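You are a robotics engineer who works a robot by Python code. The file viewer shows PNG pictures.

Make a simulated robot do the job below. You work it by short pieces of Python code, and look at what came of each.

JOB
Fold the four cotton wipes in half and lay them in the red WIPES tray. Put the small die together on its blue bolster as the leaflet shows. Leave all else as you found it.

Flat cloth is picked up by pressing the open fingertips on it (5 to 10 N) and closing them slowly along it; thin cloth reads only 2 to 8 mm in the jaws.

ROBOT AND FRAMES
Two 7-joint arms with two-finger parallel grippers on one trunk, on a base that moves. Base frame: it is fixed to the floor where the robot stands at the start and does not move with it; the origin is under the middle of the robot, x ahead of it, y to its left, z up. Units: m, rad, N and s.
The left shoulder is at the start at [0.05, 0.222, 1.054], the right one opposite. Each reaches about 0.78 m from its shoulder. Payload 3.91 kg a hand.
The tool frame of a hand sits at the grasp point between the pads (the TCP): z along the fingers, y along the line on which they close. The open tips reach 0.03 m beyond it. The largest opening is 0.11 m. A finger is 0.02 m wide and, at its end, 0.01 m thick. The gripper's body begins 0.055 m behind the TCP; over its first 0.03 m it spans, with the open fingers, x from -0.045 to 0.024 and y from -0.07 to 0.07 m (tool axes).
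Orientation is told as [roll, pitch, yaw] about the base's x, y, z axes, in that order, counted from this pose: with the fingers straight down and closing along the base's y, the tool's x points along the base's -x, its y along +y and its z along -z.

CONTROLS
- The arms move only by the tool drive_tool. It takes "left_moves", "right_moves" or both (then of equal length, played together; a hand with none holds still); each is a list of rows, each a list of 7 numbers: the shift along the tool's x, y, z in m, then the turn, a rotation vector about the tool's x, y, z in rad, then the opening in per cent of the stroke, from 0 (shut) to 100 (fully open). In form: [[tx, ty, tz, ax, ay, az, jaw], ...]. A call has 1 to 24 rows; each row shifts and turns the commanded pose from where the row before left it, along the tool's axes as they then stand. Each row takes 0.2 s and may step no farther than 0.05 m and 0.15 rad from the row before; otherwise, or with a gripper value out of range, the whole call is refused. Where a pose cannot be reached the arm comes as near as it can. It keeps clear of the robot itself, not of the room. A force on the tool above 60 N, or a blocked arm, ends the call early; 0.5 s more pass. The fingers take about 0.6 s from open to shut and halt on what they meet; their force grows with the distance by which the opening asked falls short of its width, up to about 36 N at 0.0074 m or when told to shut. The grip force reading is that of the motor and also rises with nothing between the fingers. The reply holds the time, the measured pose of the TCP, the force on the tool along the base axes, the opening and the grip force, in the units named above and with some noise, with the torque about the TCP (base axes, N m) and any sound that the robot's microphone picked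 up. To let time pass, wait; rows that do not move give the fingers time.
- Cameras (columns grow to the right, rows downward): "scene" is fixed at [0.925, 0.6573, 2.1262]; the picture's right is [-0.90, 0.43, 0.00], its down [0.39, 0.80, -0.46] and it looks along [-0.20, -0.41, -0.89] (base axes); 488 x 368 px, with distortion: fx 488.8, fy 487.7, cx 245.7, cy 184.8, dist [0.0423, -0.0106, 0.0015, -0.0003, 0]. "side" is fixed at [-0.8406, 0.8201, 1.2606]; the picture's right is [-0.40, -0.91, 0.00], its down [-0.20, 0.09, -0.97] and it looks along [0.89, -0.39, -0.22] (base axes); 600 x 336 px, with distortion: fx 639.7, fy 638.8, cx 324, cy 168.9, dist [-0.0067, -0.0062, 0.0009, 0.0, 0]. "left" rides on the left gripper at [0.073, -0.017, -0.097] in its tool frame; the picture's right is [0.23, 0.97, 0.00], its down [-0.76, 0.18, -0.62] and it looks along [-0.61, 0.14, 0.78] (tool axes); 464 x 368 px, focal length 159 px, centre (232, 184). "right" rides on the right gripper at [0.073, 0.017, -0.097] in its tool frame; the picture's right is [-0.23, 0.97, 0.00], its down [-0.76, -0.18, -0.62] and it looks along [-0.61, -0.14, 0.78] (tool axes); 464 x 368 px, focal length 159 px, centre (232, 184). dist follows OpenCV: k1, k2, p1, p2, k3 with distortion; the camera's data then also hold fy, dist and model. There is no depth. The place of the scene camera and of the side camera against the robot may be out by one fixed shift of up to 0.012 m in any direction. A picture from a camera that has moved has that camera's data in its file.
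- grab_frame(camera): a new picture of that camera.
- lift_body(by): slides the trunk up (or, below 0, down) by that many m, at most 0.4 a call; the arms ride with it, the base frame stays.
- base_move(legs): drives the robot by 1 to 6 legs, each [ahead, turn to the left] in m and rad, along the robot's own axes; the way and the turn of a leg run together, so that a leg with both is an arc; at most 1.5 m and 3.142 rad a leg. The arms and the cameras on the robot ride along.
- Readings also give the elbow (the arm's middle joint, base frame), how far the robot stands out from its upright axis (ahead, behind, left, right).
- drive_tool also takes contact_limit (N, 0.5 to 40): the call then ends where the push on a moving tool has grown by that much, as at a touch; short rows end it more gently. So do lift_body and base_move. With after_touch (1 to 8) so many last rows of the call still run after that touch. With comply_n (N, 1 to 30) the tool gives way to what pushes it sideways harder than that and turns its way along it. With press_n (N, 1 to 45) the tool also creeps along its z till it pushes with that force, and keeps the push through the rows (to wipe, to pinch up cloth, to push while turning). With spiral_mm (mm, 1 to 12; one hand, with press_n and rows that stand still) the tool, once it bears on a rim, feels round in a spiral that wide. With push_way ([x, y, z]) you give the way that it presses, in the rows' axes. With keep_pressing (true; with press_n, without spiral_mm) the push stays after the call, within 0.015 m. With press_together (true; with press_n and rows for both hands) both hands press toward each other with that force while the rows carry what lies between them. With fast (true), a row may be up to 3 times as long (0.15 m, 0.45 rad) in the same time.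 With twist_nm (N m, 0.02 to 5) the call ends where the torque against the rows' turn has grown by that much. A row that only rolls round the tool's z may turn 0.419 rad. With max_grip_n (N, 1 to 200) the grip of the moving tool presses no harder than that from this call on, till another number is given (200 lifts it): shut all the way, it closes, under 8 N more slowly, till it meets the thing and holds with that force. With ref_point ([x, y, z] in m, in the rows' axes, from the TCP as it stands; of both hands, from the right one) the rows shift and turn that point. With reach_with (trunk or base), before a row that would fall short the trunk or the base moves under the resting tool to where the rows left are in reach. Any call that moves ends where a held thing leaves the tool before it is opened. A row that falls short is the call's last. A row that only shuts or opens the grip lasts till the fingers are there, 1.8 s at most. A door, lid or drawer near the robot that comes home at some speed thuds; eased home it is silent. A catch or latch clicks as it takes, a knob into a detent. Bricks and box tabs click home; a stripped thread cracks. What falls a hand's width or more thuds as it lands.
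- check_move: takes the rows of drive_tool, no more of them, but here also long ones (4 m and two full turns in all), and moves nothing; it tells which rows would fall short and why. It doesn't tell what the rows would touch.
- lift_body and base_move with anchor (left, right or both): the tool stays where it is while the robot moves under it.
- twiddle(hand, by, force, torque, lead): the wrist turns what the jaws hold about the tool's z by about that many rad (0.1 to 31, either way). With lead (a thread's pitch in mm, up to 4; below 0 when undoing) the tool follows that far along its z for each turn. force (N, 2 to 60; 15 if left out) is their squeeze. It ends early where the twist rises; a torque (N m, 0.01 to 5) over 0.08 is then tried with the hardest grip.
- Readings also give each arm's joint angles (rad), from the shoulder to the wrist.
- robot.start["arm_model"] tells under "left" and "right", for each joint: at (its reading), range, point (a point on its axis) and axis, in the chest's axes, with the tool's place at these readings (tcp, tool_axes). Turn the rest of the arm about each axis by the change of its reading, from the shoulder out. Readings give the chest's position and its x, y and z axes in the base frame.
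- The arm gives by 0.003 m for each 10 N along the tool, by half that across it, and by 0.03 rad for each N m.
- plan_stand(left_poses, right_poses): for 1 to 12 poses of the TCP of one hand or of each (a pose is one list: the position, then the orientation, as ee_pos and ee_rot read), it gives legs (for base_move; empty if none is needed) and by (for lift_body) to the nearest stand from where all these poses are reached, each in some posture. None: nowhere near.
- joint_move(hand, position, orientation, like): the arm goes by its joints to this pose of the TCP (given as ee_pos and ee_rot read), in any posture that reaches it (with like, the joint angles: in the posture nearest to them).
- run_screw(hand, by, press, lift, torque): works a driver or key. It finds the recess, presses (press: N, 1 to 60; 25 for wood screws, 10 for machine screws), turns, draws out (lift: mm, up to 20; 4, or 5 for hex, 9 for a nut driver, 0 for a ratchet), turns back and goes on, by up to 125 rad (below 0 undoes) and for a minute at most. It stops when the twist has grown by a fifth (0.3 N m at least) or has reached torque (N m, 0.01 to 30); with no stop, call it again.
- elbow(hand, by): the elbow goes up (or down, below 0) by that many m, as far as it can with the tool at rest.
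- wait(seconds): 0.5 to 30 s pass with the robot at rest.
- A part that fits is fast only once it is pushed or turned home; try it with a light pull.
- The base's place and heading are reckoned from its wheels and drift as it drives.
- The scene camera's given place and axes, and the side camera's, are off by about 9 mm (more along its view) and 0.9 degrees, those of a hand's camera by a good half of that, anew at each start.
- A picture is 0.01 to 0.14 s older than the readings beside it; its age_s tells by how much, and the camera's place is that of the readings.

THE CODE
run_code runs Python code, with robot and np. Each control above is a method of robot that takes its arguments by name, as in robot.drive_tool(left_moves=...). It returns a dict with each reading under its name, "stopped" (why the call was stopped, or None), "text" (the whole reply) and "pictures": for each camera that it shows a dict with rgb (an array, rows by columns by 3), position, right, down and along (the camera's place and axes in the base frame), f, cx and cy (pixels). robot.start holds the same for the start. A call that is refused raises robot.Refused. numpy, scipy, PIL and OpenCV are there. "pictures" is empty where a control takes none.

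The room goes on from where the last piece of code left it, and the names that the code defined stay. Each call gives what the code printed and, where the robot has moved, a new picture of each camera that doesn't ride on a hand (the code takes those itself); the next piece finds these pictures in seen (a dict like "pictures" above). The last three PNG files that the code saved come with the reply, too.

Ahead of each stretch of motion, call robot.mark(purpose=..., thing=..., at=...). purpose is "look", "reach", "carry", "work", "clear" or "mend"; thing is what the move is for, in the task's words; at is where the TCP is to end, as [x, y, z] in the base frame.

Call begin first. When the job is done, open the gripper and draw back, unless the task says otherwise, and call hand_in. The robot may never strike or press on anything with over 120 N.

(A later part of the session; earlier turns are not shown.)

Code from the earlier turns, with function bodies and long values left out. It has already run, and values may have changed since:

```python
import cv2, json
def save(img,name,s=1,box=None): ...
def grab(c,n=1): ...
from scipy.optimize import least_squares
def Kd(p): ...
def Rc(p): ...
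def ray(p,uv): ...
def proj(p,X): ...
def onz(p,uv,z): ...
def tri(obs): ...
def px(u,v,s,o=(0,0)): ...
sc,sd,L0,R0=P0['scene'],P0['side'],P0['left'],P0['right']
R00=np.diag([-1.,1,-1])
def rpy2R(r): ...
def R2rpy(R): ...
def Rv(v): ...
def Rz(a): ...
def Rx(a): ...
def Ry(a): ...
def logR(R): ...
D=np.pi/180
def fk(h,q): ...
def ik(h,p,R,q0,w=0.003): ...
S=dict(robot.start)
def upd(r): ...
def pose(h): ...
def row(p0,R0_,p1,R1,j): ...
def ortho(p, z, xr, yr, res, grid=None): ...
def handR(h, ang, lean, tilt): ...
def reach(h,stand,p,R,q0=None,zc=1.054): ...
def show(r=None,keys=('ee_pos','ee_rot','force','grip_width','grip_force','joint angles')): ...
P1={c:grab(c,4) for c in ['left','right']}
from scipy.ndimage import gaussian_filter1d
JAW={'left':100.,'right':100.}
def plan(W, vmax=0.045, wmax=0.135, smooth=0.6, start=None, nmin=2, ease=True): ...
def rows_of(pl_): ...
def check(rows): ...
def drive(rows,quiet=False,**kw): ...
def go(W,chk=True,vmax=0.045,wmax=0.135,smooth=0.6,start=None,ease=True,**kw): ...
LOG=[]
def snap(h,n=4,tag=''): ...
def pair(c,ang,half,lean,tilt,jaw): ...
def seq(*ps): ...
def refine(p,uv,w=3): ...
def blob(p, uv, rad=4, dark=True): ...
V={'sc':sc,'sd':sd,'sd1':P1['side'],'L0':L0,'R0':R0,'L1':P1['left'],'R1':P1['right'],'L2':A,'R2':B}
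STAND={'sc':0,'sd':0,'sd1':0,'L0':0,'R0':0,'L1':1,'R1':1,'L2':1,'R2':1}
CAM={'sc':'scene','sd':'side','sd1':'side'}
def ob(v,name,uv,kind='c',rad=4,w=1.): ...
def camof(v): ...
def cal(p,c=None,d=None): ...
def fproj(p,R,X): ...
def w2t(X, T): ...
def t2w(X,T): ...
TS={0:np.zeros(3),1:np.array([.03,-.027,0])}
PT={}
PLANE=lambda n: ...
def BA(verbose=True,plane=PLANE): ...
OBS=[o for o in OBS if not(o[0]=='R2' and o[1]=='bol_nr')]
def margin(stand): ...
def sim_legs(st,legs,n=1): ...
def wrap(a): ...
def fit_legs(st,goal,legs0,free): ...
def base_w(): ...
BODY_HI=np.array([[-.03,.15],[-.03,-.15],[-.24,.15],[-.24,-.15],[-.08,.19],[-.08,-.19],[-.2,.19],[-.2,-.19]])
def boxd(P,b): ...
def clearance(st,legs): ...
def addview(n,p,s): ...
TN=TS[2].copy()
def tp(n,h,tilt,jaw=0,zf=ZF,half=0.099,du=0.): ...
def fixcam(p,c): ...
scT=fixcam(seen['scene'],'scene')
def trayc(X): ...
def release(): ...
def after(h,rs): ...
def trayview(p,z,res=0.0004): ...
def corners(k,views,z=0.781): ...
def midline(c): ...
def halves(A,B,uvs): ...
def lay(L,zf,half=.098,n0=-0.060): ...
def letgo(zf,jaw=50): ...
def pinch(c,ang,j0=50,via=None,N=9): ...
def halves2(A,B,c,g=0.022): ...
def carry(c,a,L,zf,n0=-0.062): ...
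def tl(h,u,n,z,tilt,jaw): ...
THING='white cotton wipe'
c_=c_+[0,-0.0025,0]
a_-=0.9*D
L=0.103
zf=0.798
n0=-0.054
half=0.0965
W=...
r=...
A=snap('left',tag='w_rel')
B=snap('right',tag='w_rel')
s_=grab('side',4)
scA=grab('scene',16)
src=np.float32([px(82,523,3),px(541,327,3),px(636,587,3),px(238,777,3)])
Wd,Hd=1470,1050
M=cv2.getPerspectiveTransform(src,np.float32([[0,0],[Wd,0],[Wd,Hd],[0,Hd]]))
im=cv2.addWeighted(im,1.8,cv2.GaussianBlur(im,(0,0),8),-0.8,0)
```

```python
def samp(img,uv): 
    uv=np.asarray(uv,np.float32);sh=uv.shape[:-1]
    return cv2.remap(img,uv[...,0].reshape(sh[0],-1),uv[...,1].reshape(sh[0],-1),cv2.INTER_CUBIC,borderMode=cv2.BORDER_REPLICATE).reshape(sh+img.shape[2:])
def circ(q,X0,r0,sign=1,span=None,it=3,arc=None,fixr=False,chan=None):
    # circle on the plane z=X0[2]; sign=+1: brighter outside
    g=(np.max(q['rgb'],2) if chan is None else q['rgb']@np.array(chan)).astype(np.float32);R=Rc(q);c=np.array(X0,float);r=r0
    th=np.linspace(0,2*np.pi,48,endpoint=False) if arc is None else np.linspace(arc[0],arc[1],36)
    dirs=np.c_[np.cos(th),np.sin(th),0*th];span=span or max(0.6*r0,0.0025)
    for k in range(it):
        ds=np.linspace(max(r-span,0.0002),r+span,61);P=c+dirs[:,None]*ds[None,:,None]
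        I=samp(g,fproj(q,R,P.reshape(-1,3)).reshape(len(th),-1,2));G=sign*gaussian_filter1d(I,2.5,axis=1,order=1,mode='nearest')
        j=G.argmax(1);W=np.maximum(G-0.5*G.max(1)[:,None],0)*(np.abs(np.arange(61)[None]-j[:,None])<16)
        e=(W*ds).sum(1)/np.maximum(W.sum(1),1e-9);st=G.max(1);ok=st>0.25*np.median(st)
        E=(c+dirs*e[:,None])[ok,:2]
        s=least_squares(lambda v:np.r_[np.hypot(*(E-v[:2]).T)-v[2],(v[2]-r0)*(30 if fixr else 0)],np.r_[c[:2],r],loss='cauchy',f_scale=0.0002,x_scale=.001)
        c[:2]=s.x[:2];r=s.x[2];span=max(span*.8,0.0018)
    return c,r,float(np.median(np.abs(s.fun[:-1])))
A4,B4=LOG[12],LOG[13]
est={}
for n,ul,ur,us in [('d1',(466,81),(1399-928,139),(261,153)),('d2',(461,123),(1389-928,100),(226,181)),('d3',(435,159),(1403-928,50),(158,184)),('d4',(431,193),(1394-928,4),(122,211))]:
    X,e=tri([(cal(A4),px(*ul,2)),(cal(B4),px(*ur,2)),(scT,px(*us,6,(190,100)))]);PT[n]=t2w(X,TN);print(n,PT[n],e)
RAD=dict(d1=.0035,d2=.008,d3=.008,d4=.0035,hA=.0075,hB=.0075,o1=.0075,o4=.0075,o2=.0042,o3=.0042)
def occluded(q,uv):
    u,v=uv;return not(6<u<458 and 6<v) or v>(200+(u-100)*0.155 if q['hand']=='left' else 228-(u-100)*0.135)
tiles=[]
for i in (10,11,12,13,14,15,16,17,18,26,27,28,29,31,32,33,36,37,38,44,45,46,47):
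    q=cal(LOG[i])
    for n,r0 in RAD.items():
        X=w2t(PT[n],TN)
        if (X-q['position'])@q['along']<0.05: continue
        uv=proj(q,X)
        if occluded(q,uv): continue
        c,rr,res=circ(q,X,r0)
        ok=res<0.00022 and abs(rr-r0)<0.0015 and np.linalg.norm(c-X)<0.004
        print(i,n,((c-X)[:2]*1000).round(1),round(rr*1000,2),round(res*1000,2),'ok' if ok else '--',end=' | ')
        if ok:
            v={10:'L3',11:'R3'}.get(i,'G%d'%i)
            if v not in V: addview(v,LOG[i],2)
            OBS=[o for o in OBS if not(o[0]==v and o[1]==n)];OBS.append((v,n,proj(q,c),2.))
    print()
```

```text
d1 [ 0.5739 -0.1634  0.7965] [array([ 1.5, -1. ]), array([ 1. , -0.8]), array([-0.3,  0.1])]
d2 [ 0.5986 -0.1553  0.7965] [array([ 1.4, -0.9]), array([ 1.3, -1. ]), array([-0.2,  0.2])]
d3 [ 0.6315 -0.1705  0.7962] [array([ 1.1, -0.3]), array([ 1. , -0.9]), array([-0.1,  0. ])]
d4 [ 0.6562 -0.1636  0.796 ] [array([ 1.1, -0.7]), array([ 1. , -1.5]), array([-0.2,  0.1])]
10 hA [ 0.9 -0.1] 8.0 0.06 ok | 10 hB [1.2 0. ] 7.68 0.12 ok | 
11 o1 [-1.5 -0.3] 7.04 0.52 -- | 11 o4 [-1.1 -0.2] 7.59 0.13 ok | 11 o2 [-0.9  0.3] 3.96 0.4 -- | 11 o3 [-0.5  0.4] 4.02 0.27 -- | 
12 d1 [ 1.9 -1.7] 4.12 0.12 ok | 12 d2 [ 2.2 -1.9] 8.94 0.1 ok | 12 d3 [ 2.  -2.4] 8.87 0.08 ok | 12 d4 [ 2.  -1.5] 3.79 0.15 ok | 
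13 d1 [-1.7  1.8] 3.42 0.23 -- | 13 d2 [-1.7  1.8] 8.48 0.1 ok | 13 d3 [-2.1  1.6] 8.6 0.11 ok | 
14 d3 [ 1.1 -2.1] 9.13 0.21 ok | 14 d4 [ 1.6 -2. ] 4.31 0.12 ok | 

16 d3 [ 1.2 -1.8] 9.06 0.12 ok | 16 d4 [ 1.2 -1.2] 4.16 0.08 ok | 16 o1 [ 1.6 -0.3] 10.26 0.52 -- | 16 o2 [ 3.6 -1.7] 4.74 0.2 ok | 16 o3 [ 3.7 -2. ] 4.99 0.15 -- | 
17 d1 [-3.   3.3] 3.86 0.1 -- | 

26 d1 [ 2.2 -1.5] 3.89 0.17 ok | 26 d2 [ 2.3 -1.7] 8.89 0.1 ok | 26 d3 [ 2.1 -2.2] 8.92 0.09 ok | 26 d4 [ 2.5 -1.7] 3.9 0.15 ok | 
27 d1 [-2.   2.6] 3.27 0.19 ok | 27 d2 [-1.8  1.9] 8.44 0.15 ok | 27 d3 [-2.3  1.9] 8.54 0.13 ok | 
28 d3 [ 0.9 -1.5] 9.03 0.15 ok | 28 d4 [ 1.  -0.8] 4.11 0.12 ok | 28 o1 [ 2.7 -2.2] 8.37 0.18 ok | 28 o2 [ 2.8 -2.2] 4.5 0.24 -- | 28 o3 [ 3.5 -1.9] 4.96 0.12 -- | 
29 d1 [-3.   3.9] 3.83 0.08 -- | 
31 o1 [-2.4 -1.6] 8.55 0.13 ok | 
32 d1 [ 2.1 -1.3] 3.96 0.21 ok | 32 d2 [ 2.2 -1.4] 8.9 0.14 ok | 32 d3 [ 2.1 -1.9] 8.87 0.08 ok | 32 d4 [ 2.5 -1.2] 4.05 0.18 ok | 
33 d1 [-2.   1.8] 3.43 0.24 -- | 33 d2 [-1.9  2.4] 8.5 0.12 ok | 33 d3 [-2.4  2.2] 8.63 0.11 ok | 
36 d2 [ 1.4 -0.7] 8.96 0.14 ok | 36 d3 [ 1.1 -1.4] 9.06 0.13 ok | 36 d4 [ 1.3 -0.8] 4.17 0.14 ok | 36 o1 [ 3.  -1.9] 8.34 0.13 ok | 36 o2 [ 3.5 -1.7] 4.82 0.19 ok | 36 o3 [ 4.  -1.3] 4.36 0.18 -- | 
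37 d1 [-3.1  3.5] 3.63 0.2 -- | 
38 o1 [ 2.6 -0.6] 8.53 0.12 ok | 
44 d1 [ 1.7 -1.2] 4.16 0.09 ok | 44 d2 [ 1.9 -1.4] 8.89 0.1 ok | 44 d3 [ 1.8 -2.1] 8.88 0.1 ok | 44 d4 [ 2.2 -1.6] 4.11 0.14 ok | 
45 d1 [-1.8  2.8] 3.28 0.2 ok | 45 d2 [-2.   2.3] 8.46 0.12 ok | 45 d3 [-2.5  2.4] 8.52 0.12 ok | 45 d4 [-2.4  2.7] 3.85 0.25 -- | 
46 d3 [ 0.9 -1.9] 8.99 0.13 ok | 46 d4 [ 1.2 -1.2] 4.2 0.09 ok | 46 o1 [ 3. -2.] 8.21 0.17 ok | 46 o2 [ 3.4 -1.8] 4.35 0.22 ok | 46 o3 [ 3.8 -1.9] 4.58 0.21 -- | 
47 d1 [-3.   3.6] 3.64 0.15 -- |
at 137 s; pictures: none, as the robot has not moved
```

```python
RAD.update(d1=.004,d4=.004,d2=.0087,d3=.0087,hA=.008,hB=.008,o1=.008,o4=.008)
def PLANE(n):
    if n[:2] in('y_','p_','w_','b_'): return 'cloth'
    if n.startswith(('bol_','hA','hB')): return 'bol'
    if n in('o1','o2','o3','o4'): return 'or'
    if n in('d1','d2','d3','d4'): return 'dp'
OBS=[o for o in OBS if not o[1].startswith('tray') and not(o[0]=='R1' and o[1]=='bol_nl') and not (o[0]=='sc' and o[1]=='bol_fl')]
for n,us in [('d1',(261,153)),('d2',(226,181)),('d3',(158,184)),('d4',(122,211))]: ob('sc',n,px(*us,6,(190,100)),'d',4 if n in('d2','d3') else 2.5)
BA(plane=PLANE)
def remeasure(ids,names,tol=0.003,verbose=False):
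    global OBS
    for v in ids:
        q=cal(V[v]);T=TS[STAND[v]]
        for n in names:
            X=w2t(PT[n],T);r0=RAD[n]
            if (X-q['position'])@q['along']<0.05: continue
            uv=proj(q,X)
            if occluded(q,uv): continue
            c,rr,res=circ(q,X,r0);d=np.linalg.norm(X-q['position'])
            ok=res<0.0009*d and abs(rr-r0)<0.0011 and np.linalg.norm(c-X)<tol
            if verbose: print(v,n,((c-X)[:2]*1000).round(1),round(rr*1000,2),round(res*1000,2),'ok' if ok else '--',end=' | ')
            if ok: OBS=[o for o in OBS if not(o[0]==v and o[1]==n)];OBS.append((v,n,proj(q,c),2.))
        if verbose: print()
for i in (17,29,37,47): addview('G%d'%i,LOG[i],2)
hv=[v for v in V if v not in CAM]
remeasure(hv,list(RAD));BA(plane=PLANE);TN=TS[2].copy()
remeasure(hv,list(RAD),verbose=True)
for n in RAD: print(n,PT[n])
```

```text
left [-0.0013 -0.0027  0.0021 -0.0063 -0.0004 -0.0093] +- [0.0006 0.0008 0.0011 0.0021 0.0015 0.0012]
right [ 0.0054  0.0014  0.002  -0.0017  0.0003 -0.0037] +- [0.0006 0.0008 0.001  0.0016 0.0015 0.0014]
scene [-0.0013 -0.0065  0.0048 -0.0092  0.0016  0.011 ] +- [0.0063 0.0045 0.0021 0.0028 0.0041 0.0022]
side [-0.0035 -0.0017  0.0157 -0.0044 -0.0078  0.0018] +- [0.0038 0.0025 0.0033 0.0013 0.0024 0.0017]
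{0: array([0., 0., 0.]), 1: array([ 0.029 , -0.0359,  0.0152]), 2: array([ 0.0426, -0.0509,  0.0156])}
G12 rms 0.08 []
G13 rms 0.02 []
G14 rms 0.04 []
G16 rms 0.05 []
G26 rms 0.05 []
G27 rms 0.09 []
G28 rms 0.05 []
G31 rms 0.02 []
G32 rms 0.05 []
G33 rms 0.04 []
G36 rms 0.03 []
G38 rms 0.04 []
G44 rms 0.07 []
G45 rms 0.08 []
G46 rms 0.03 []
L0 rms 0.29 []
L1 rms 0.25 []
L2 rms 0.16 []
L2b rms 0.11 []
L3 rms 0.19 []
R0 rms 0.51 []
R1 rms 0.25 []
R2 rms 0.18 []
R2b rms 0.12 []
R2c rms 0.22 []
R3 rms 0.26 []
sc rms 0.27 []
sd rms 0.62 [('bol_fr', [-0.8, 0.5]), ('b_fl', [-1.3, -0.4]), ('b_fr', [-1.1, 0.1]), ('b_nr', [0.8, -0.5]), ('w_fl', [0.7, 0.6])]
left [-0.0011 -0.0026  0.0014 -0.0066 -0.     -0.0093] +- [0.0006 0.0007 0.0008 0.0017 0.0014 0.001 ]
right [ 0.005   0.0023  0.0014 -0.0002  0.0008 -0.0036] +- [0.0006 0.0007 0.0008 0.0014 0.0013 0.0011]
scene [-0.0024 -0.0099  0.0037 -0.0114  0.0022  0.0094] +- [0.0058 0.004  0.0017 0.0025 0.0039 0.0021]
side [-0.001  -0.0024  0.0149 -0.0046 -0.0094  0.0027] +- [0.0036 0.0023 0.0027 0.0013 0.0022 0.0016]
{0: array([0., 0., 0.]), 1: array([ 0.0285, -0.0361,  0.0137]), 2: array([ 0.0422, -0.051 ,  0.013 ])}
G12 rms 0.06 []
G13 rms 0.05 []
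G14 rms 0.05 []
G16 rms 0.10 []
G17 rms 0.02 []
G26 rms 0.04 []
G27 rms 0.11 []
G28 rms 0.06 []
G29 rms 0.03 []
G31 rms 0.03 []
G32 rms 0.04 []
G33 rms 0.16 []
G36 rms 0.09 []
G37 rms 0.02 []
G38 rms 0.04 []
G44 rms 0.08 []
G45 rms 0.07 []
G46 rms 0.06 []
G47 rms 0.10 []
L0 rms 0.27 []
L1 rms 0.25 []
L2 rms 0.16 []
L2b rms 0.11 []
L3 rms 0.19 []
R0 rms 0.52 [('pil1', [0.3, -1.0])]
R1 rms 0.32 []
R2 rms 0.15 []
R2b rms 0.13 []
R2c rms 0.22 []
R3 rms 0.29 []
sc rms 0.28 []
sd rms 0.63 [('bol_fr', [-0.9, 0.4]), ('bol_nr', [0.2, -0.9]), ('b_fl', [-1.3, -0.2]), ('b_fr', [-1.1, 0.1]), ('b_nr', [0.8, -0.5]), ('w_fl', [0.6, 0.7])]
L0 d1 [0.  0.1] 3.96 0.21 ok | L0 d2 [0.1 0.4] 8.84 0.17 ok | L0 d3 [-0.5 -1.2] 7.58 0.36 -- | L0 d4 [0.9 0.3] 4.93 0.36 ok | L0 o1 [-0.5 -0.4] 7.71 0.34 ok | 
R0 d1 [-0.  -0.2] 3.87 0.33 ok | 
L1 hA [1.2 2. ] 7.18 0.16 ok | L1 hB [0.7 2.2] 7.53 0.17 ok | L1 o4 [1.6 1.9] 8.22 0.23 ok | L1 o3 [1.8 1.8] 5.05 0.2 ok | 
R1 hA [-0.3  2. ] 5.77 0.51 -- | R1 hB [4.4 0.1] 9.05 0.71 -- | R1 o1 [ 1.  -4.5] 11.95 0.47 -- | R1 o4 [-0.3  2.8] 6.46 0.27 -- | R1 o2 [-0.3  2.3] 3.28 0.22 ok | R1 o3 [-0.5  2.6] 3.75 0.28 ok | 

R2 hB [-0.3 -1.6] 7.01 0.22 ok | 
L3 hA [-0.3  1.8] 7.98 0.05 ok | L3 hB [-0.5  2. ] 7.67 0.1 ok | 
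R3 o1 [ 0.2 -1. ] 6.9 0.35 -- | R3 o4 [ 0.3 -1. ] 7.61 0.14 ok | R3 o2 [ 0.3 -0.6] 3.97 0.32 ok | R3 o3 [ 0.7 -0.5] 4.1 0.35 -- | 


R2c hA [ 0.9 -1.2] 6.51 0.36 -- | R2c hB [ 0.8 -1.3] 7.26 0.16 ok | 
G12 d1 [ 0.3 -0.9] 4.08 0.13 ok | G12 d2 [ 0.4 -0.9] 8.91 0.08 ok | G12 d3 [ 0.5 -1. ] 8.83 0.07 ok | G12 d4 [ 0.3 -0.7] 3.82 0.16 ok | 
G13 d1 [-0.1  0. ] 3.43 0.24 ok | G13 d2 [-0.2  0.3] 8.51 0.1 ok | G13 d3 [-0.3  0.4] 8.64 0.11 ok | 
G14 d3 [-0.  -0.1] 9.1 0.2 ok | G14 d4 [ 0.1 -0.4] 4.28 0.14 ok | 
G16 d2 [ 0.4 -0.4] 8.99 0.13 ok | G16 d3 [ 0.4 -0.6] 9.06 0.13 ok | G16 d4 [ 0.3 -0.5] 4.17 0.14 ok | G16 o1 [ 0.5 -0.3] 8.27 0.54 -- | G16 o2 [0.6 0.1] 4.77 0.2 ok | G16 o3 [ 0.3 -0.4] 4.96 0.23 ok | 
G26 d1 [ 0.6 -0.7] 3.89 0.14 ok | G26 d2 [ 0.5 -0.7] 8.87 0.1 ok | G26 d3 [ 0.7 -0.7] 8.87 0.09 ok | G26 d4 [ 0.7 -0.9] 3.91 0.15 ok | 
G27 d1 [-0.6  0.8] 3.34 0.22 ok | G27 d2 [-0.3  0.4] 8.51 0.11 ok | G27 d3 [-0.4  0.6] 8.58 0.11 ok | 
G28 d2 [ 0.1 -0.2] 9.04 0.16 ok | G28 d3 [ 0.1 -0.2] 9.03 0.14 ok | G28 d4 [ 0.  -0.1] 4.11 0.1 ok | G28 o1 [ 0.1 -0.3] 8.32 0.17 ok | G28 o2 [-0.1 -0.5] 4.47 0.26 ok | G28 o3 [ 0.2 -0.2] 5.0 0.13 ok | 
G31 o1 [-0.5 -0.9] 8.54 0.13 ok | 
G32 d1 [ 0.6 -0.4] 3.91 0.2 ok | G32 d2 [ 0.5 -0.5] 8.88 0.14 ok | G32 d3 [ 0.6 -0.4] 8.84 0.09 ok | G32 d4 [ 0.7 -0.4] 4.03 0.17 ok | 
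G33 d1 [-0.4  0.1] 3.49 0.19 ok | G33 d2 [-0.4  0.7] 8.56 0.13 ok | G33 d3 [-0.5  0.9] 8.65 0.12 ok | 
G36 d2 [ 0.3 -0.1] 8.96 0.15 ok | G36 d3 [ 0.3 -0.2] 9.06 0.15 ok | G36 d4 [ 0.3 -0.1] 4.22 0.1 ok | G36 o1 [0.4 0. ] 8.27 0.14 ok | G36 o2 [ 0.5 -0. ] 4.8 0.16 ok | G36 o3 [0.4 0.4] 4.34 0.19 ok | 
G38 o1 [-0.2  0.6] 8.44 0.11 ok | 
G44 d1 [ 0.1 -0.3] 4.17 0.09 ok | G44 d2 [ 0.2 -0.5] 8.87 0.1 ok | G44 d3 [ 0.3 -0.6] 8.84 0.08 ok | G44 d4 [ 0.5 -0.7] 4.11 0.18 ok | 
G45 d1 [-0.5  0.9] 3.36 0.23 ok | G45 d2 [-0.4  0.7] 8.5 0.12 ok | G45 d3 [-0.6  1. ] 8.54 0.13 ok | G45 d4 [-0.7  0.9] 3.88 0.2 ok | 
G46 d3 [ 0.1 -0.7] 8.98 0.13 ok | G46 d4 [ 0.2 -0.6] 4.19 0.11 ok | G46 o1 [ 0.3 -0.1] 8.17 0.13 ok | G46 o2 [ 0.3 -0.3] 4.36 0.2 ok | G46 o3 [ 0.3 -0.1] 4.6 0.2 ok | 
G17 d1 [-0.5  0.3] 3.91 0.11 ok | 
G29 d1 [-0.5  1.1] 3.87 0.13 ok | 
G37 d1 [-0.6  0.5] 3.74 0.25 ok | 
G47 d1 [-0.4  0.6] 3.66 0.18 ok | G47 d2 [-0.7  0.6] 8.51 0.14 ok | 
d1 [ 0.5729 -0.1609  0.7955]
d2 [ 0.5977 -0.1527  0.7955]
d3 [ 0.6302 -0.1678  0.7957]
d4 [ 0.655  -0.16    0.7956]
hA [0.9427 0.1734 0.8091]
hB [1.0931 0.1726 0.8094]
o1 [0.6728 0.2218 0.7919]
o4 [0.8228 0.2207 0.7918]
o2 [0.7297 0.2215 0.7916]
o3 [0.766  0.2212 0.7918]
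at 137 s; pictures: none, as the robot has not moved
```

```python
sdW=cal(P1['side'],'side')
def onplane(q,uv,ax,val):
    v=ray(q,uv);o=np.array(q['position']);return o+v*(val-o[ax])/v[ax]
sd0=cal(sd,'side')
for n,uv in dict(far_rail_top=(440,762),far_rail_bot=(440,790),far_rail_top2=(820,714)).items(): print(n,onplane(sd0,px(*uv,2.5),0,1.44))
for n,uv in dict(rear_top=(865,722),rear_bot=(862,742),rear_top2=(1000,835)).items(): print(n,onplane(sd0,px(*uv,2.5),1,-0.245))
for uv in [(665,272),(668,290),(1085,160),(1088,183)]: print('near rail',onplane(cal(R0),px(*uv,3),0,0.365))
for uv in [(568,705),(628,700),(1270,625),(1322,600)]: print('legs',onplane(sd0,px(*uv,2.5),0,0.362))
print('table corners',onz(cal(sc,'scene'),px(836,237,3),0.7795),onz(cal(sc,'scene'),px(1247,865,3),0.7795))
b1=t2w([1.0892,.6363,0],TS[1]);h1=-1.613-TS[1][2]
def bodyc(X): return (Rz(-h1)@(X-b1)).round(3)
for n,uv in dict(hip=(220,940),knee=(640,1275),kneefront=(708,1275),kneetop=(650,1203),pelvis=(350,800),shinfront=(690,1335)).items(): print(n,bodyc(onplane(sdW,px(*uv,4,(20,0)),0,b1[0]-0.17)))
```

```text
far_rail_top [1.44   0.4475 0.2174]
far_rail_bot [1.44   0.4501 0.1721]
far_rail_top2 [ 1.44   -0.1769  0.1846]
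rear_top [ 1.4094 -0.245   0.1704]
rear_bot [ 1.4209 -0.245   0.1298]
rear_top2 [ 0.9639 -0.245   0.1781]
near rail [ 0.365  -0.2105  0.1107]
near rail [ 0.365  -0.1947  0.3044]
near rail [0.365  0.4819 0.1294]
near rail [0.365  0.3657 0.3353]
legs [0.362  0.5176 0.7431]
legs [0.362  0.4672 0.7388]
legs [ 0.362  -0.1899  0.7044]
legs [ 0.362  -0.2532  0.7212]
table corners [ 0.3461 -0.2737  0.7795] [0.349  0.5385 0.7795]
hip [-0.107 -0.176  0.713]
knee [ 0.151 -0.162  0.422]
kneefront [ 0.2   -0.159  0.412]
kneetop [ 0.161 -0.161  0.476]
pelvis [-0.019 -0.171  0.798]
shinfront [ 0.184 -0.16   0.368]
at 137 s; pictures: none, as the robot has not moved
```

```python
KNEE=np.array([[.21,.17],[.21,-.17],[.21,0],[.1,.18],[.1,-.18],[0,.19],[0,-.19]])
LOW=np.array([[.09,.17],[.09,-.17],[.09,0],[.06,.22],[.06,-.22],[-.05,.22],[-.05,-.22],[-.16,.22],[-.16,-.22]])
LEGS=[(.35,.405,-.265,-.205),(.35,.405,.467,.527),(1.43,1.6,.467,.527),(1.43,1.6,-.265,-.205)];RAILS=[(.355,.40,-.26,.52),(.35,2.9,-.26,-.215),(1.43,1.6,-.26,.52)]
def clearance(st,legs):
    hi=kn=lo=9
    for x,y,t in sim_legs(st,legs,20):
        R=Rz(t)[:2,:2];H=BODY_HI@R.T+[x,y];K_=KNEE@R.T+[x,y];Lo=LOW@R.T+[x,y]
        hi=min(hi,boxd(H,(.346,2.9,-.275,.54)).min())
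        kn=min(kn,*[boxd(K_,b).min() for b in LEGS]);lo=min(lo,*[boxd(Lo,b).min() for b in LEGS+RAILS])
    return dict(hip=round(hi,3),knee=round(kn,3),low=round(lo,3))
def Rcam(camdir):  # fingers down, hand camera standing out toward the direction camdir
    return Rz(camdir-np.pi)@R00
def relpose(ahead,left,z,camrel):
    b=S['robot x, y, heading'];return np.array([b[0],b[1],0])+Rz(b[2])@[ahead,left,z],Rcam(b[2]+camrel)
st0=base_w()
legs=fit_legs(st0,np.array([.03,.11,-27*D]),[[-.36,-86*D],[.66,0],[.70,88*D],[.08,0],[.34,61*D]],[(1,0),(3,0),(4,1),(4,0)])
print(np.round(legs,3),sim_legs(st0,legs),clearance(st0,legs))
robot.mark(purpose='reach',thing='grey die plate',at=[0.614,-0.16,0.813])
W={'left':[(*relpose(.45,-.02,.99,-10*D),75)],'right':[(*relpose(.42,-.34,.99,110*D),32)]}
rows=rows_of(plan(W));print(len(rows['left']),check(rows))
```

```text
[[-0.36  -1.501]
 [ 0.688  0.   ]
 [ 0.7    1.536]
 [ 0.015  0.   ]
 [ 0.272  1.043]] [[ 0.7682  0.6412 -1.549 ]
 [ 0.9861  0.8852 -3.05  ]
 [ 0.3006  0.8223 -3.05  ]
 [-0.1127  0.3426 -1.5141]
 [-0.1119  0.3274 -1.5141]
 [ 0.03    0.11   -0.4712]] {'hip': np.float64(0.1), 'knee': np.float64(0.109), 'low': np.float64(0.08)}
11 every row is in reach
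at 137 s; pictures: scene, side
```

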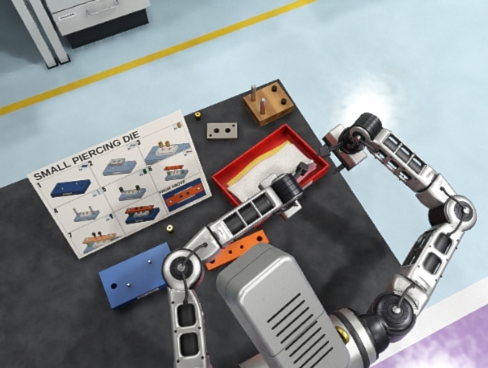

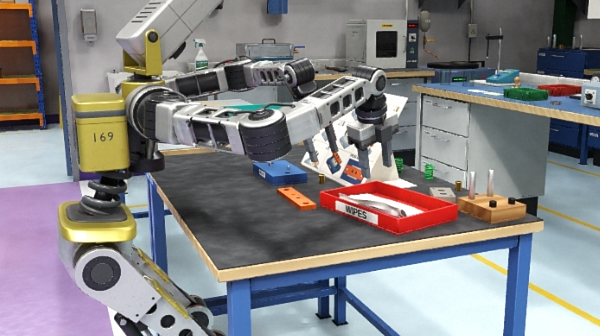

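```python
legs=fit_legs(st0,np.array([.03,.11,-27*D]),[[-.36,-86*D],[.68,0],[.70,88*D],[.29,60*D]],[(1,0),(2,0),(3,1),(3,0)])
print(np.round(legs,3),clearance(st0,legs))
r=drive(rows,quiet=True);show(r)
A=snap('left',tag='trav');B=snap('right',tag='trav');addview('G48',A,2);addview('G49',B,2)
r=upd(robot.base_move(legs=legs));show(r,('ee_pos',));print(base_w())
A=snap('left',tag='S1a');B=snap('right',tag='S1a')
save(A['rgb'],'a.png',2.5);save(B['rgb'],'b.png',2.5)
save(np.hstack([ortho(cal(q),0.7956,(0.25,0.95),(-0.45,0.35),0.001,0.1) for q in(A,B)]),'c.png')
```

```text
[[-0.36  -1.501]
 [ 0.691  0.   ]
 [ 0.707  1.536]
 [ 0.285  1.043]] {'hip': np.float64(0.1), 'knee': np.float64(0.109), 'low': np.float64(0.08)}
stopped: None | clock 139.7
left ee_pos=[0.8009, 0.1395, 0.9887] ee_rot=[0.0, -0.003, 1.435] force=[-0.7, 1.0, -2.3] grip_width=0.0819 grip_force=0.0 joint angles=[1.777, 0.115, -1.431, 1.321, -1.405, 1.778, 1.072]
right ee_pos=[0.4785, 0.1585, 0.9894] ee_rot=[0.005, -0.003, -2.756] force=[-0.9, -0.8, 0.8] grip_width=0.0357 grip_force=0.0 joint angles=[1.665, 1.133, -1.269, 1.731, -1.47, 1.941, -1.302]
base [0.8047, 0.5897, -1.536] chest [0.8091, 0.5909, 1.0526]
stopped: stopped in leg 4: the robot was blocked (the scanner: something stands in the base's way); the commanded pose is now the measured one | clock 157.6
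left ee_pos=[0.4846, -0.2304, 0.9888]
right ee_pos=[0.2861, -0.4843, 0.9896]
base [0.1184, 0.0307, -0.577] chest [0.1176, 0.0332, 1.0527]
[ 0.0747  0.0911 -0.59  ]
at 158 s; pictures: scene, side, a.png, b.png, c.png
```

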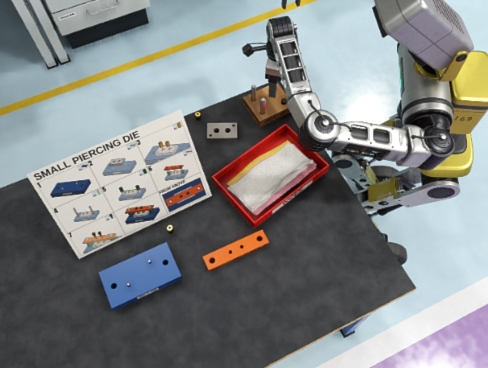

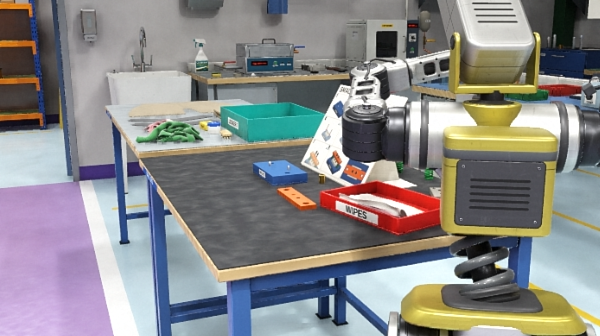

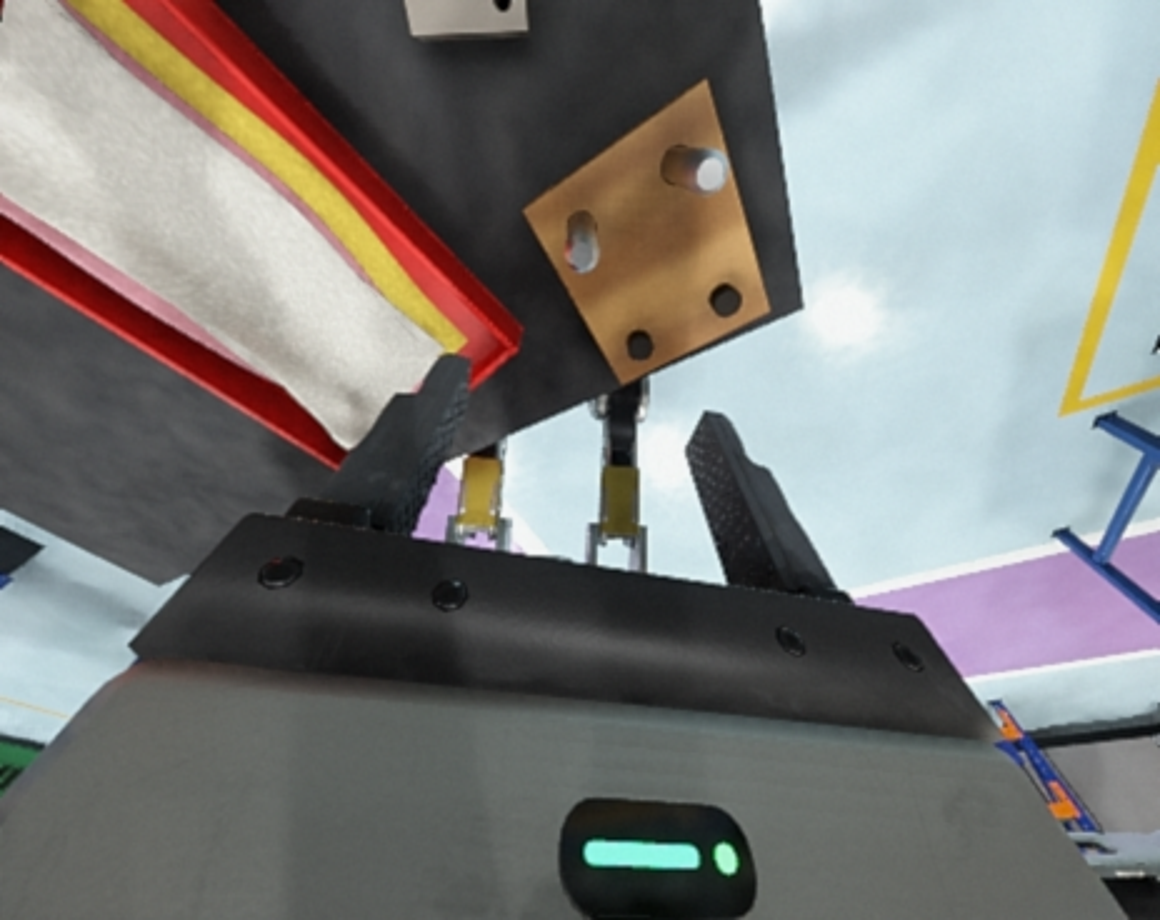

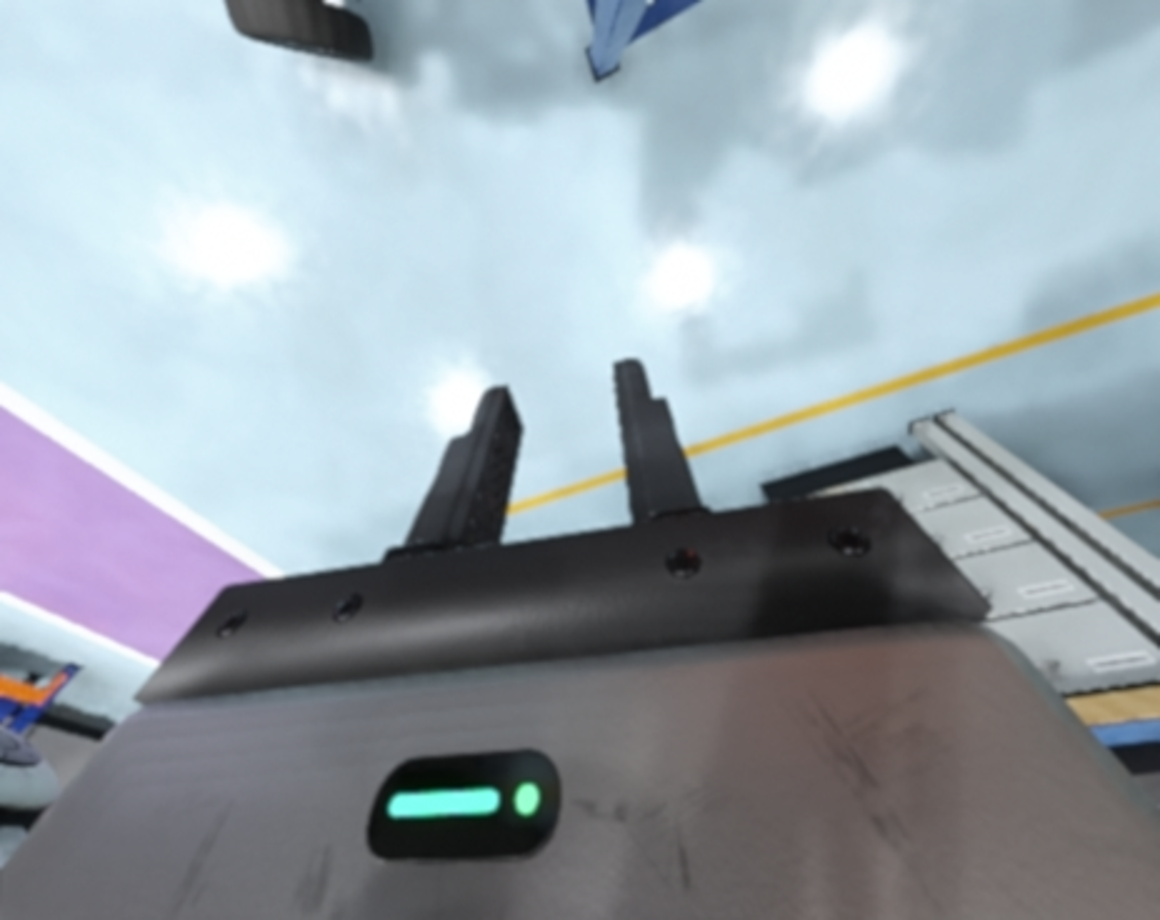

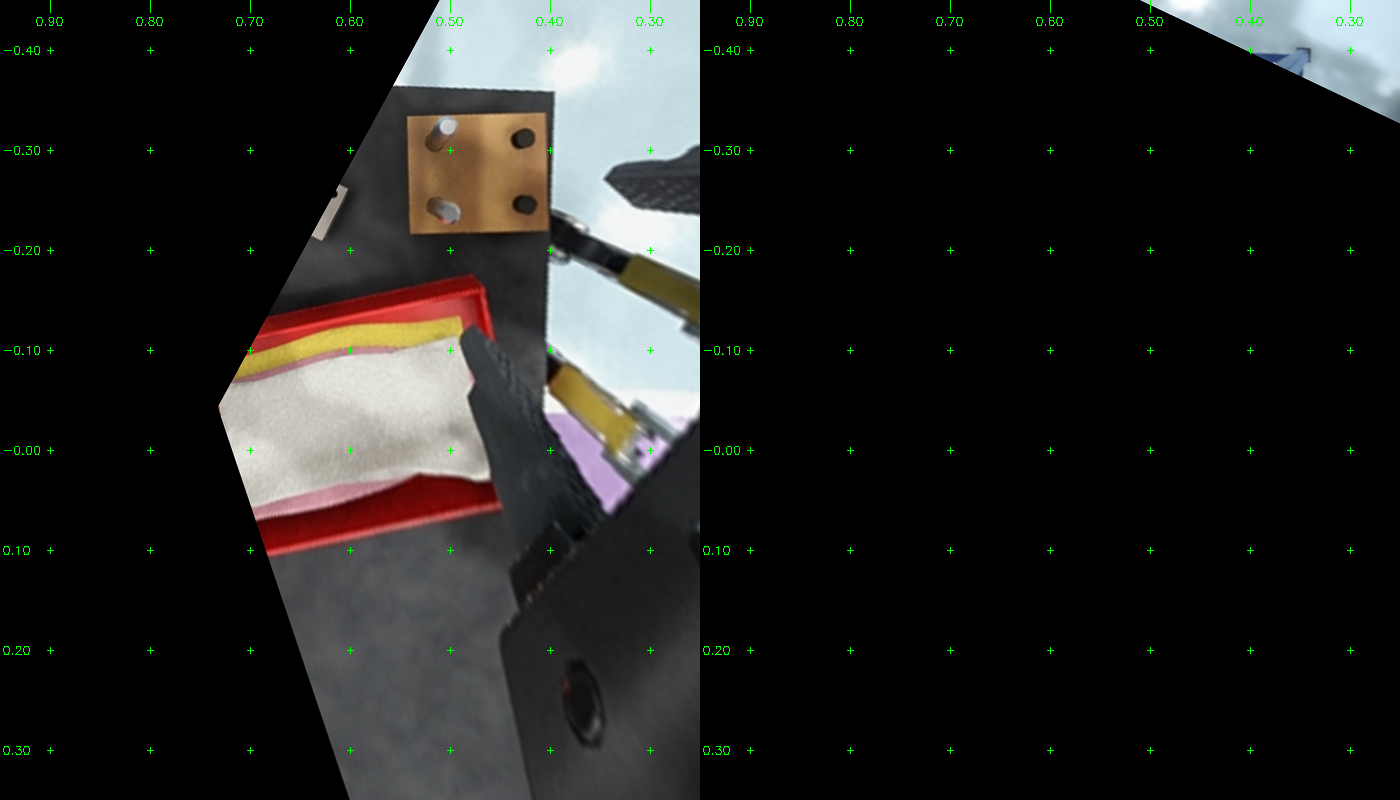

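```python
print(r['text'][-700:])
def locate(q,items,T0):
    q=cal(q)
    def f(T): return np.concatenate([proj(q,w2t(X,T))-uv for X,uv in items])
    s=least_squares(f,T0,x_scale=.01);print('T',s.x,'res',s.fun.round(1));return s.x
PT['tab_nr']=np.array([.3461,-.2737,.7795]);PT['tab_nl']=np.array([.349,.5385,.7795])
TS[3]=locate(A,[(PT['tab_nr'],px(803,307,2.5)),(PT['tab_nl'],px(160,584,2.5)),(PT['pil1'],px(583,257,2.5)),(PT['pil2'],px(710,172,2.5)),(PT['pun1'],px(640,347,2.5)),(PT['pun2'],px(727,301,2.5)),(PT['d1'],px(503,1,2.5))],TN)
TN=TS[3].copy();print(base_w(),clearance(base_w(),[[0,0]]))
for n in('pil1','pil2','pun1','pun2','bush2','bush1'): print(n,PT[n])
save(seen['scene']['rgb'] if False else grab('scene',4)['rgb'],'a.png',5,(210,0,488,300))
```

```text
right_ee_pos: [0.2861, -0.4843, 0.9896]
right_ee_rot: [0.004, -0.003, -1.789]
right_force: [-1.0, -0.4, -0.1]
right_wrist_torque: [0.08, -0.08, -0.1]
right_grip_width: 0.0357
right_grip_force: 0.1
right_joint angles: [1.662, 1.131, -1.264, 1.73, -1.47, 1.944, -1.302]
right_elbow: [0.018, -0.478, 1.072]
trunk travel left (down, up): [-0.295, 0.188]
robot x, y, heading: [0.1184, 0.0307, -0.577]
stands out: [0.55, 0.29, 0.3, 0.55]
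chest position: [0.1176, 0.0332, 1.0527]
chest axes: [[0.8406, -0.5416, 0.0], [0.5416, 0.8406, 0.0], [0.0, 0.0, 1.0]]
stops so far: 1
stopped in leg 4: the robot was blocked (the scanner: something stands in the base's way); the commanded pose is now the measured one
T [ 0.0545 -0.1031 -0.0292] res [-0.3  0.6  0.6  0.6 -0.2 -0.9 -0.8  0.8  0.7  0.5  0.8  1.2 -0.  -1.4]
[ 0.0661  0.1123 -0.5478] {'hip': np.float64(0.227), 'knee': np.float64(0.203), 'low': np.float64(0.123)}
pil1 [ 0.4718 -0.1529  0.8828]
pil2 [ 0.4755 -0.212   0.8836]
pun1 [ 0.3915 -0.1575  0.8249]
pun2 [ 0.3947 -0.2173  0.8262]
bush2 [ 0.6603 -0.2465  0.8026]
bush1 [0.893  0.0812 0.8072]
at 158 s; pictures: a.png
```

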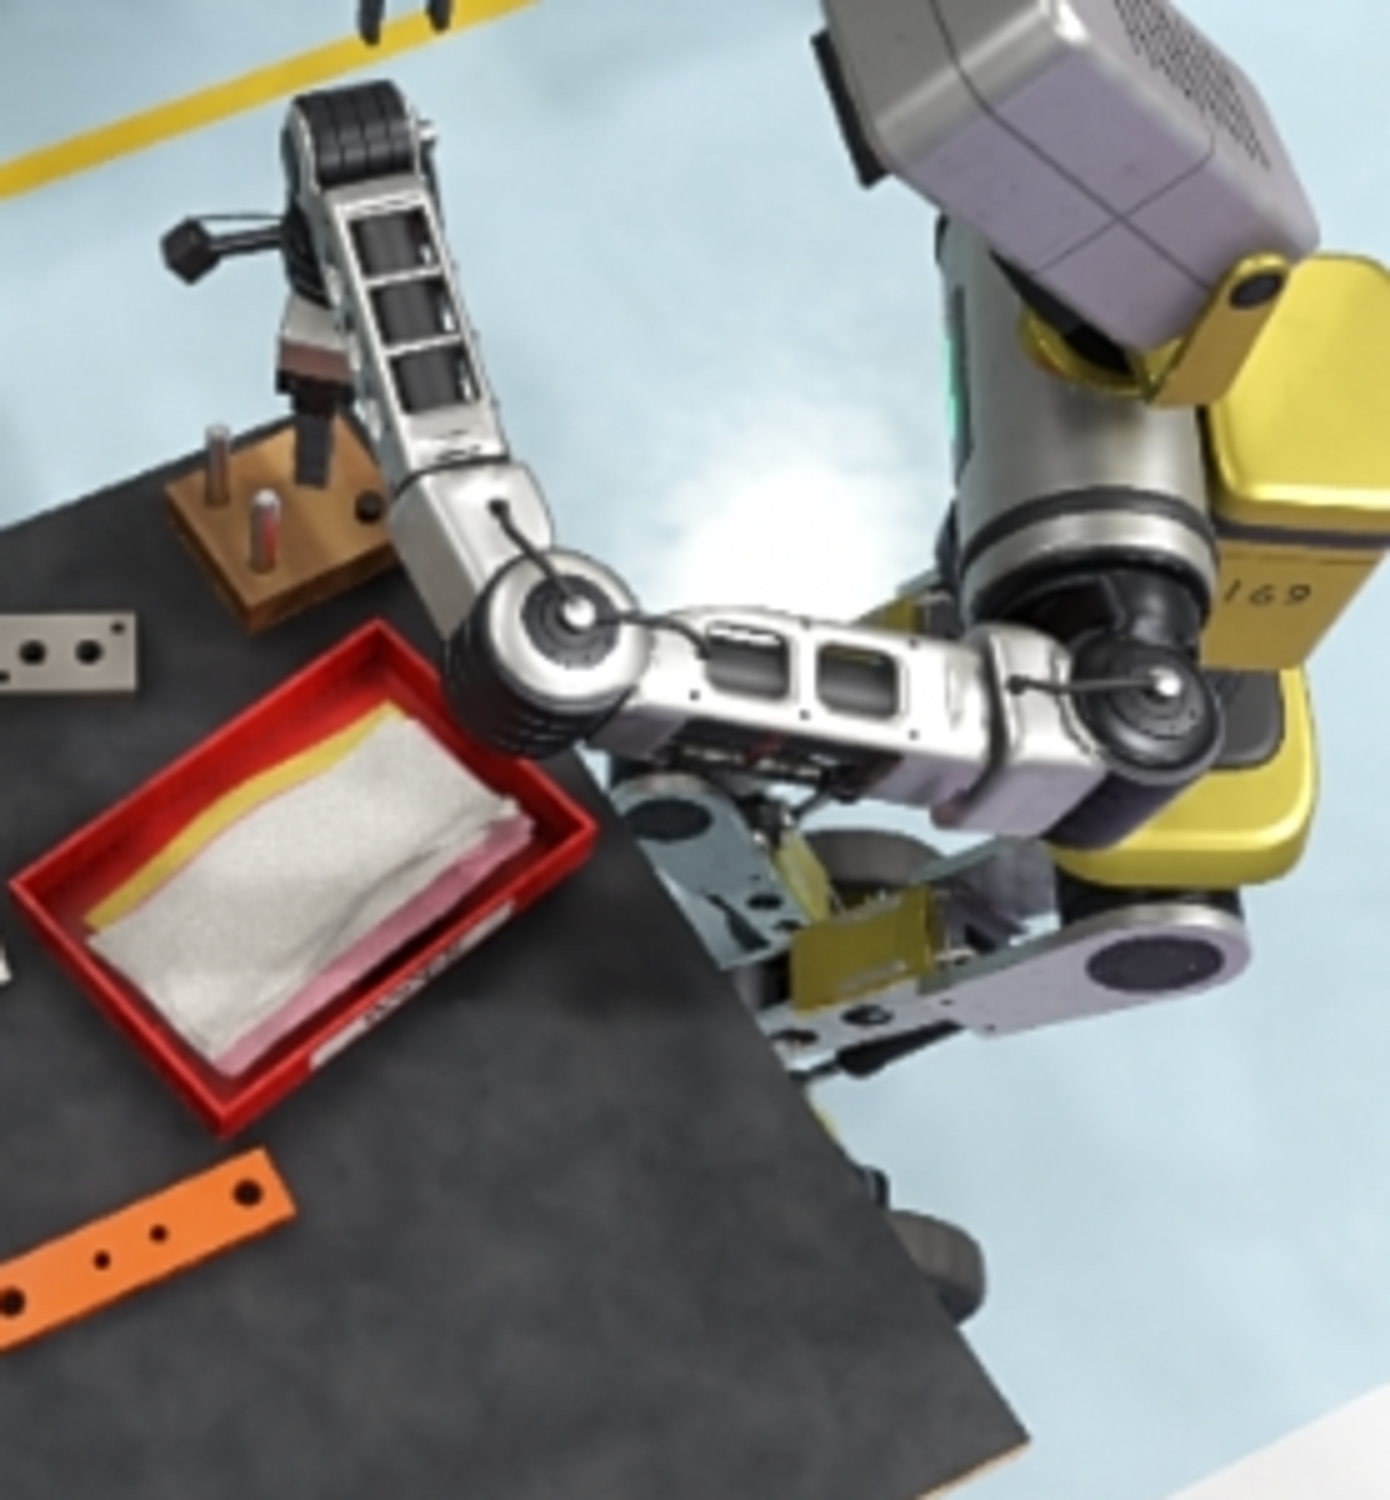

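```python
RECT=np.array([[.21,.22],[.21,-.22],[.21,0],[.21,.11],[.21,-.11],[0,.22],[0,-.22],[-.2,.22],[-.2,-.22]])
def scan(st,legs):
    a=[];b=[]
    for x,y,t in sim_legs(st,legs,20):
        P=RECT@Rz(t)[:2,:2].T+[x,y];a.append(min(boxd(P,k).min() for k in LEGS+RAILS));b.append(min(boxd(np.array([[x,y]]),k).min() for k in LEGS+RAILS))
    return np.round(a[::5],3),np.round(min(b),3)
st0=base_w();print(scan(st0,[[0,0]])[0][0])
legs=fit_legs(st0,np.array([.062,-.135,0]),[[-.2,-45*D],[.1,0],[.3,76*D]],[(0,0),(1,0),(2,1),(2,0)])
print(np.round(legs,3),sim_legs(st0,legs),scan(st0,legs))
r=upd(robot.base_move(legs=legs));show(r,('ee_pos',));print(base_w())
A=snap('left',tag='S1b');B=snap('right',tag='S1b')
save(A['rgb'],'a.png',2.5)
save(np.hstack([ortho(cal(q),0.7956,(0.25,0.95),(-0.55,0.15),0.001,0.1) for q in(A,B)]),'c.png')
```

```text
0.0
[[-0.232 -0.785]
 [ 0.417  0.   ]
 [ 0.042  1.333]] [[ 0.0661  0.1123 -0.5478]
 [-0.0672  0.295  -1.3332]
 [ 0.0311 -0.1106 -1.3332]
 [ 0.062  -0.135  -0.    ]] (array([0.   , 0.032, 0.072, 0.115, 0.159, 0.134, 0.11 , 0.085, 0.056, 0.021, 0.012, 0.033, 0.078]), np.float64(0.289))
stopped: None | clock 165.4
left ee_pos=[0.5635, -0.2418, 0.9891]
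right ee_pos=[0.5197, -0.5607, 0.9897]
base [0.1108, -0.1997, -0.043] chest [0.1138, -0.1986, 1.0527]
[ 0.0653 -0.1182 -0.0138]
at 165 s; pictures: scene, side, a.png, c.png
```

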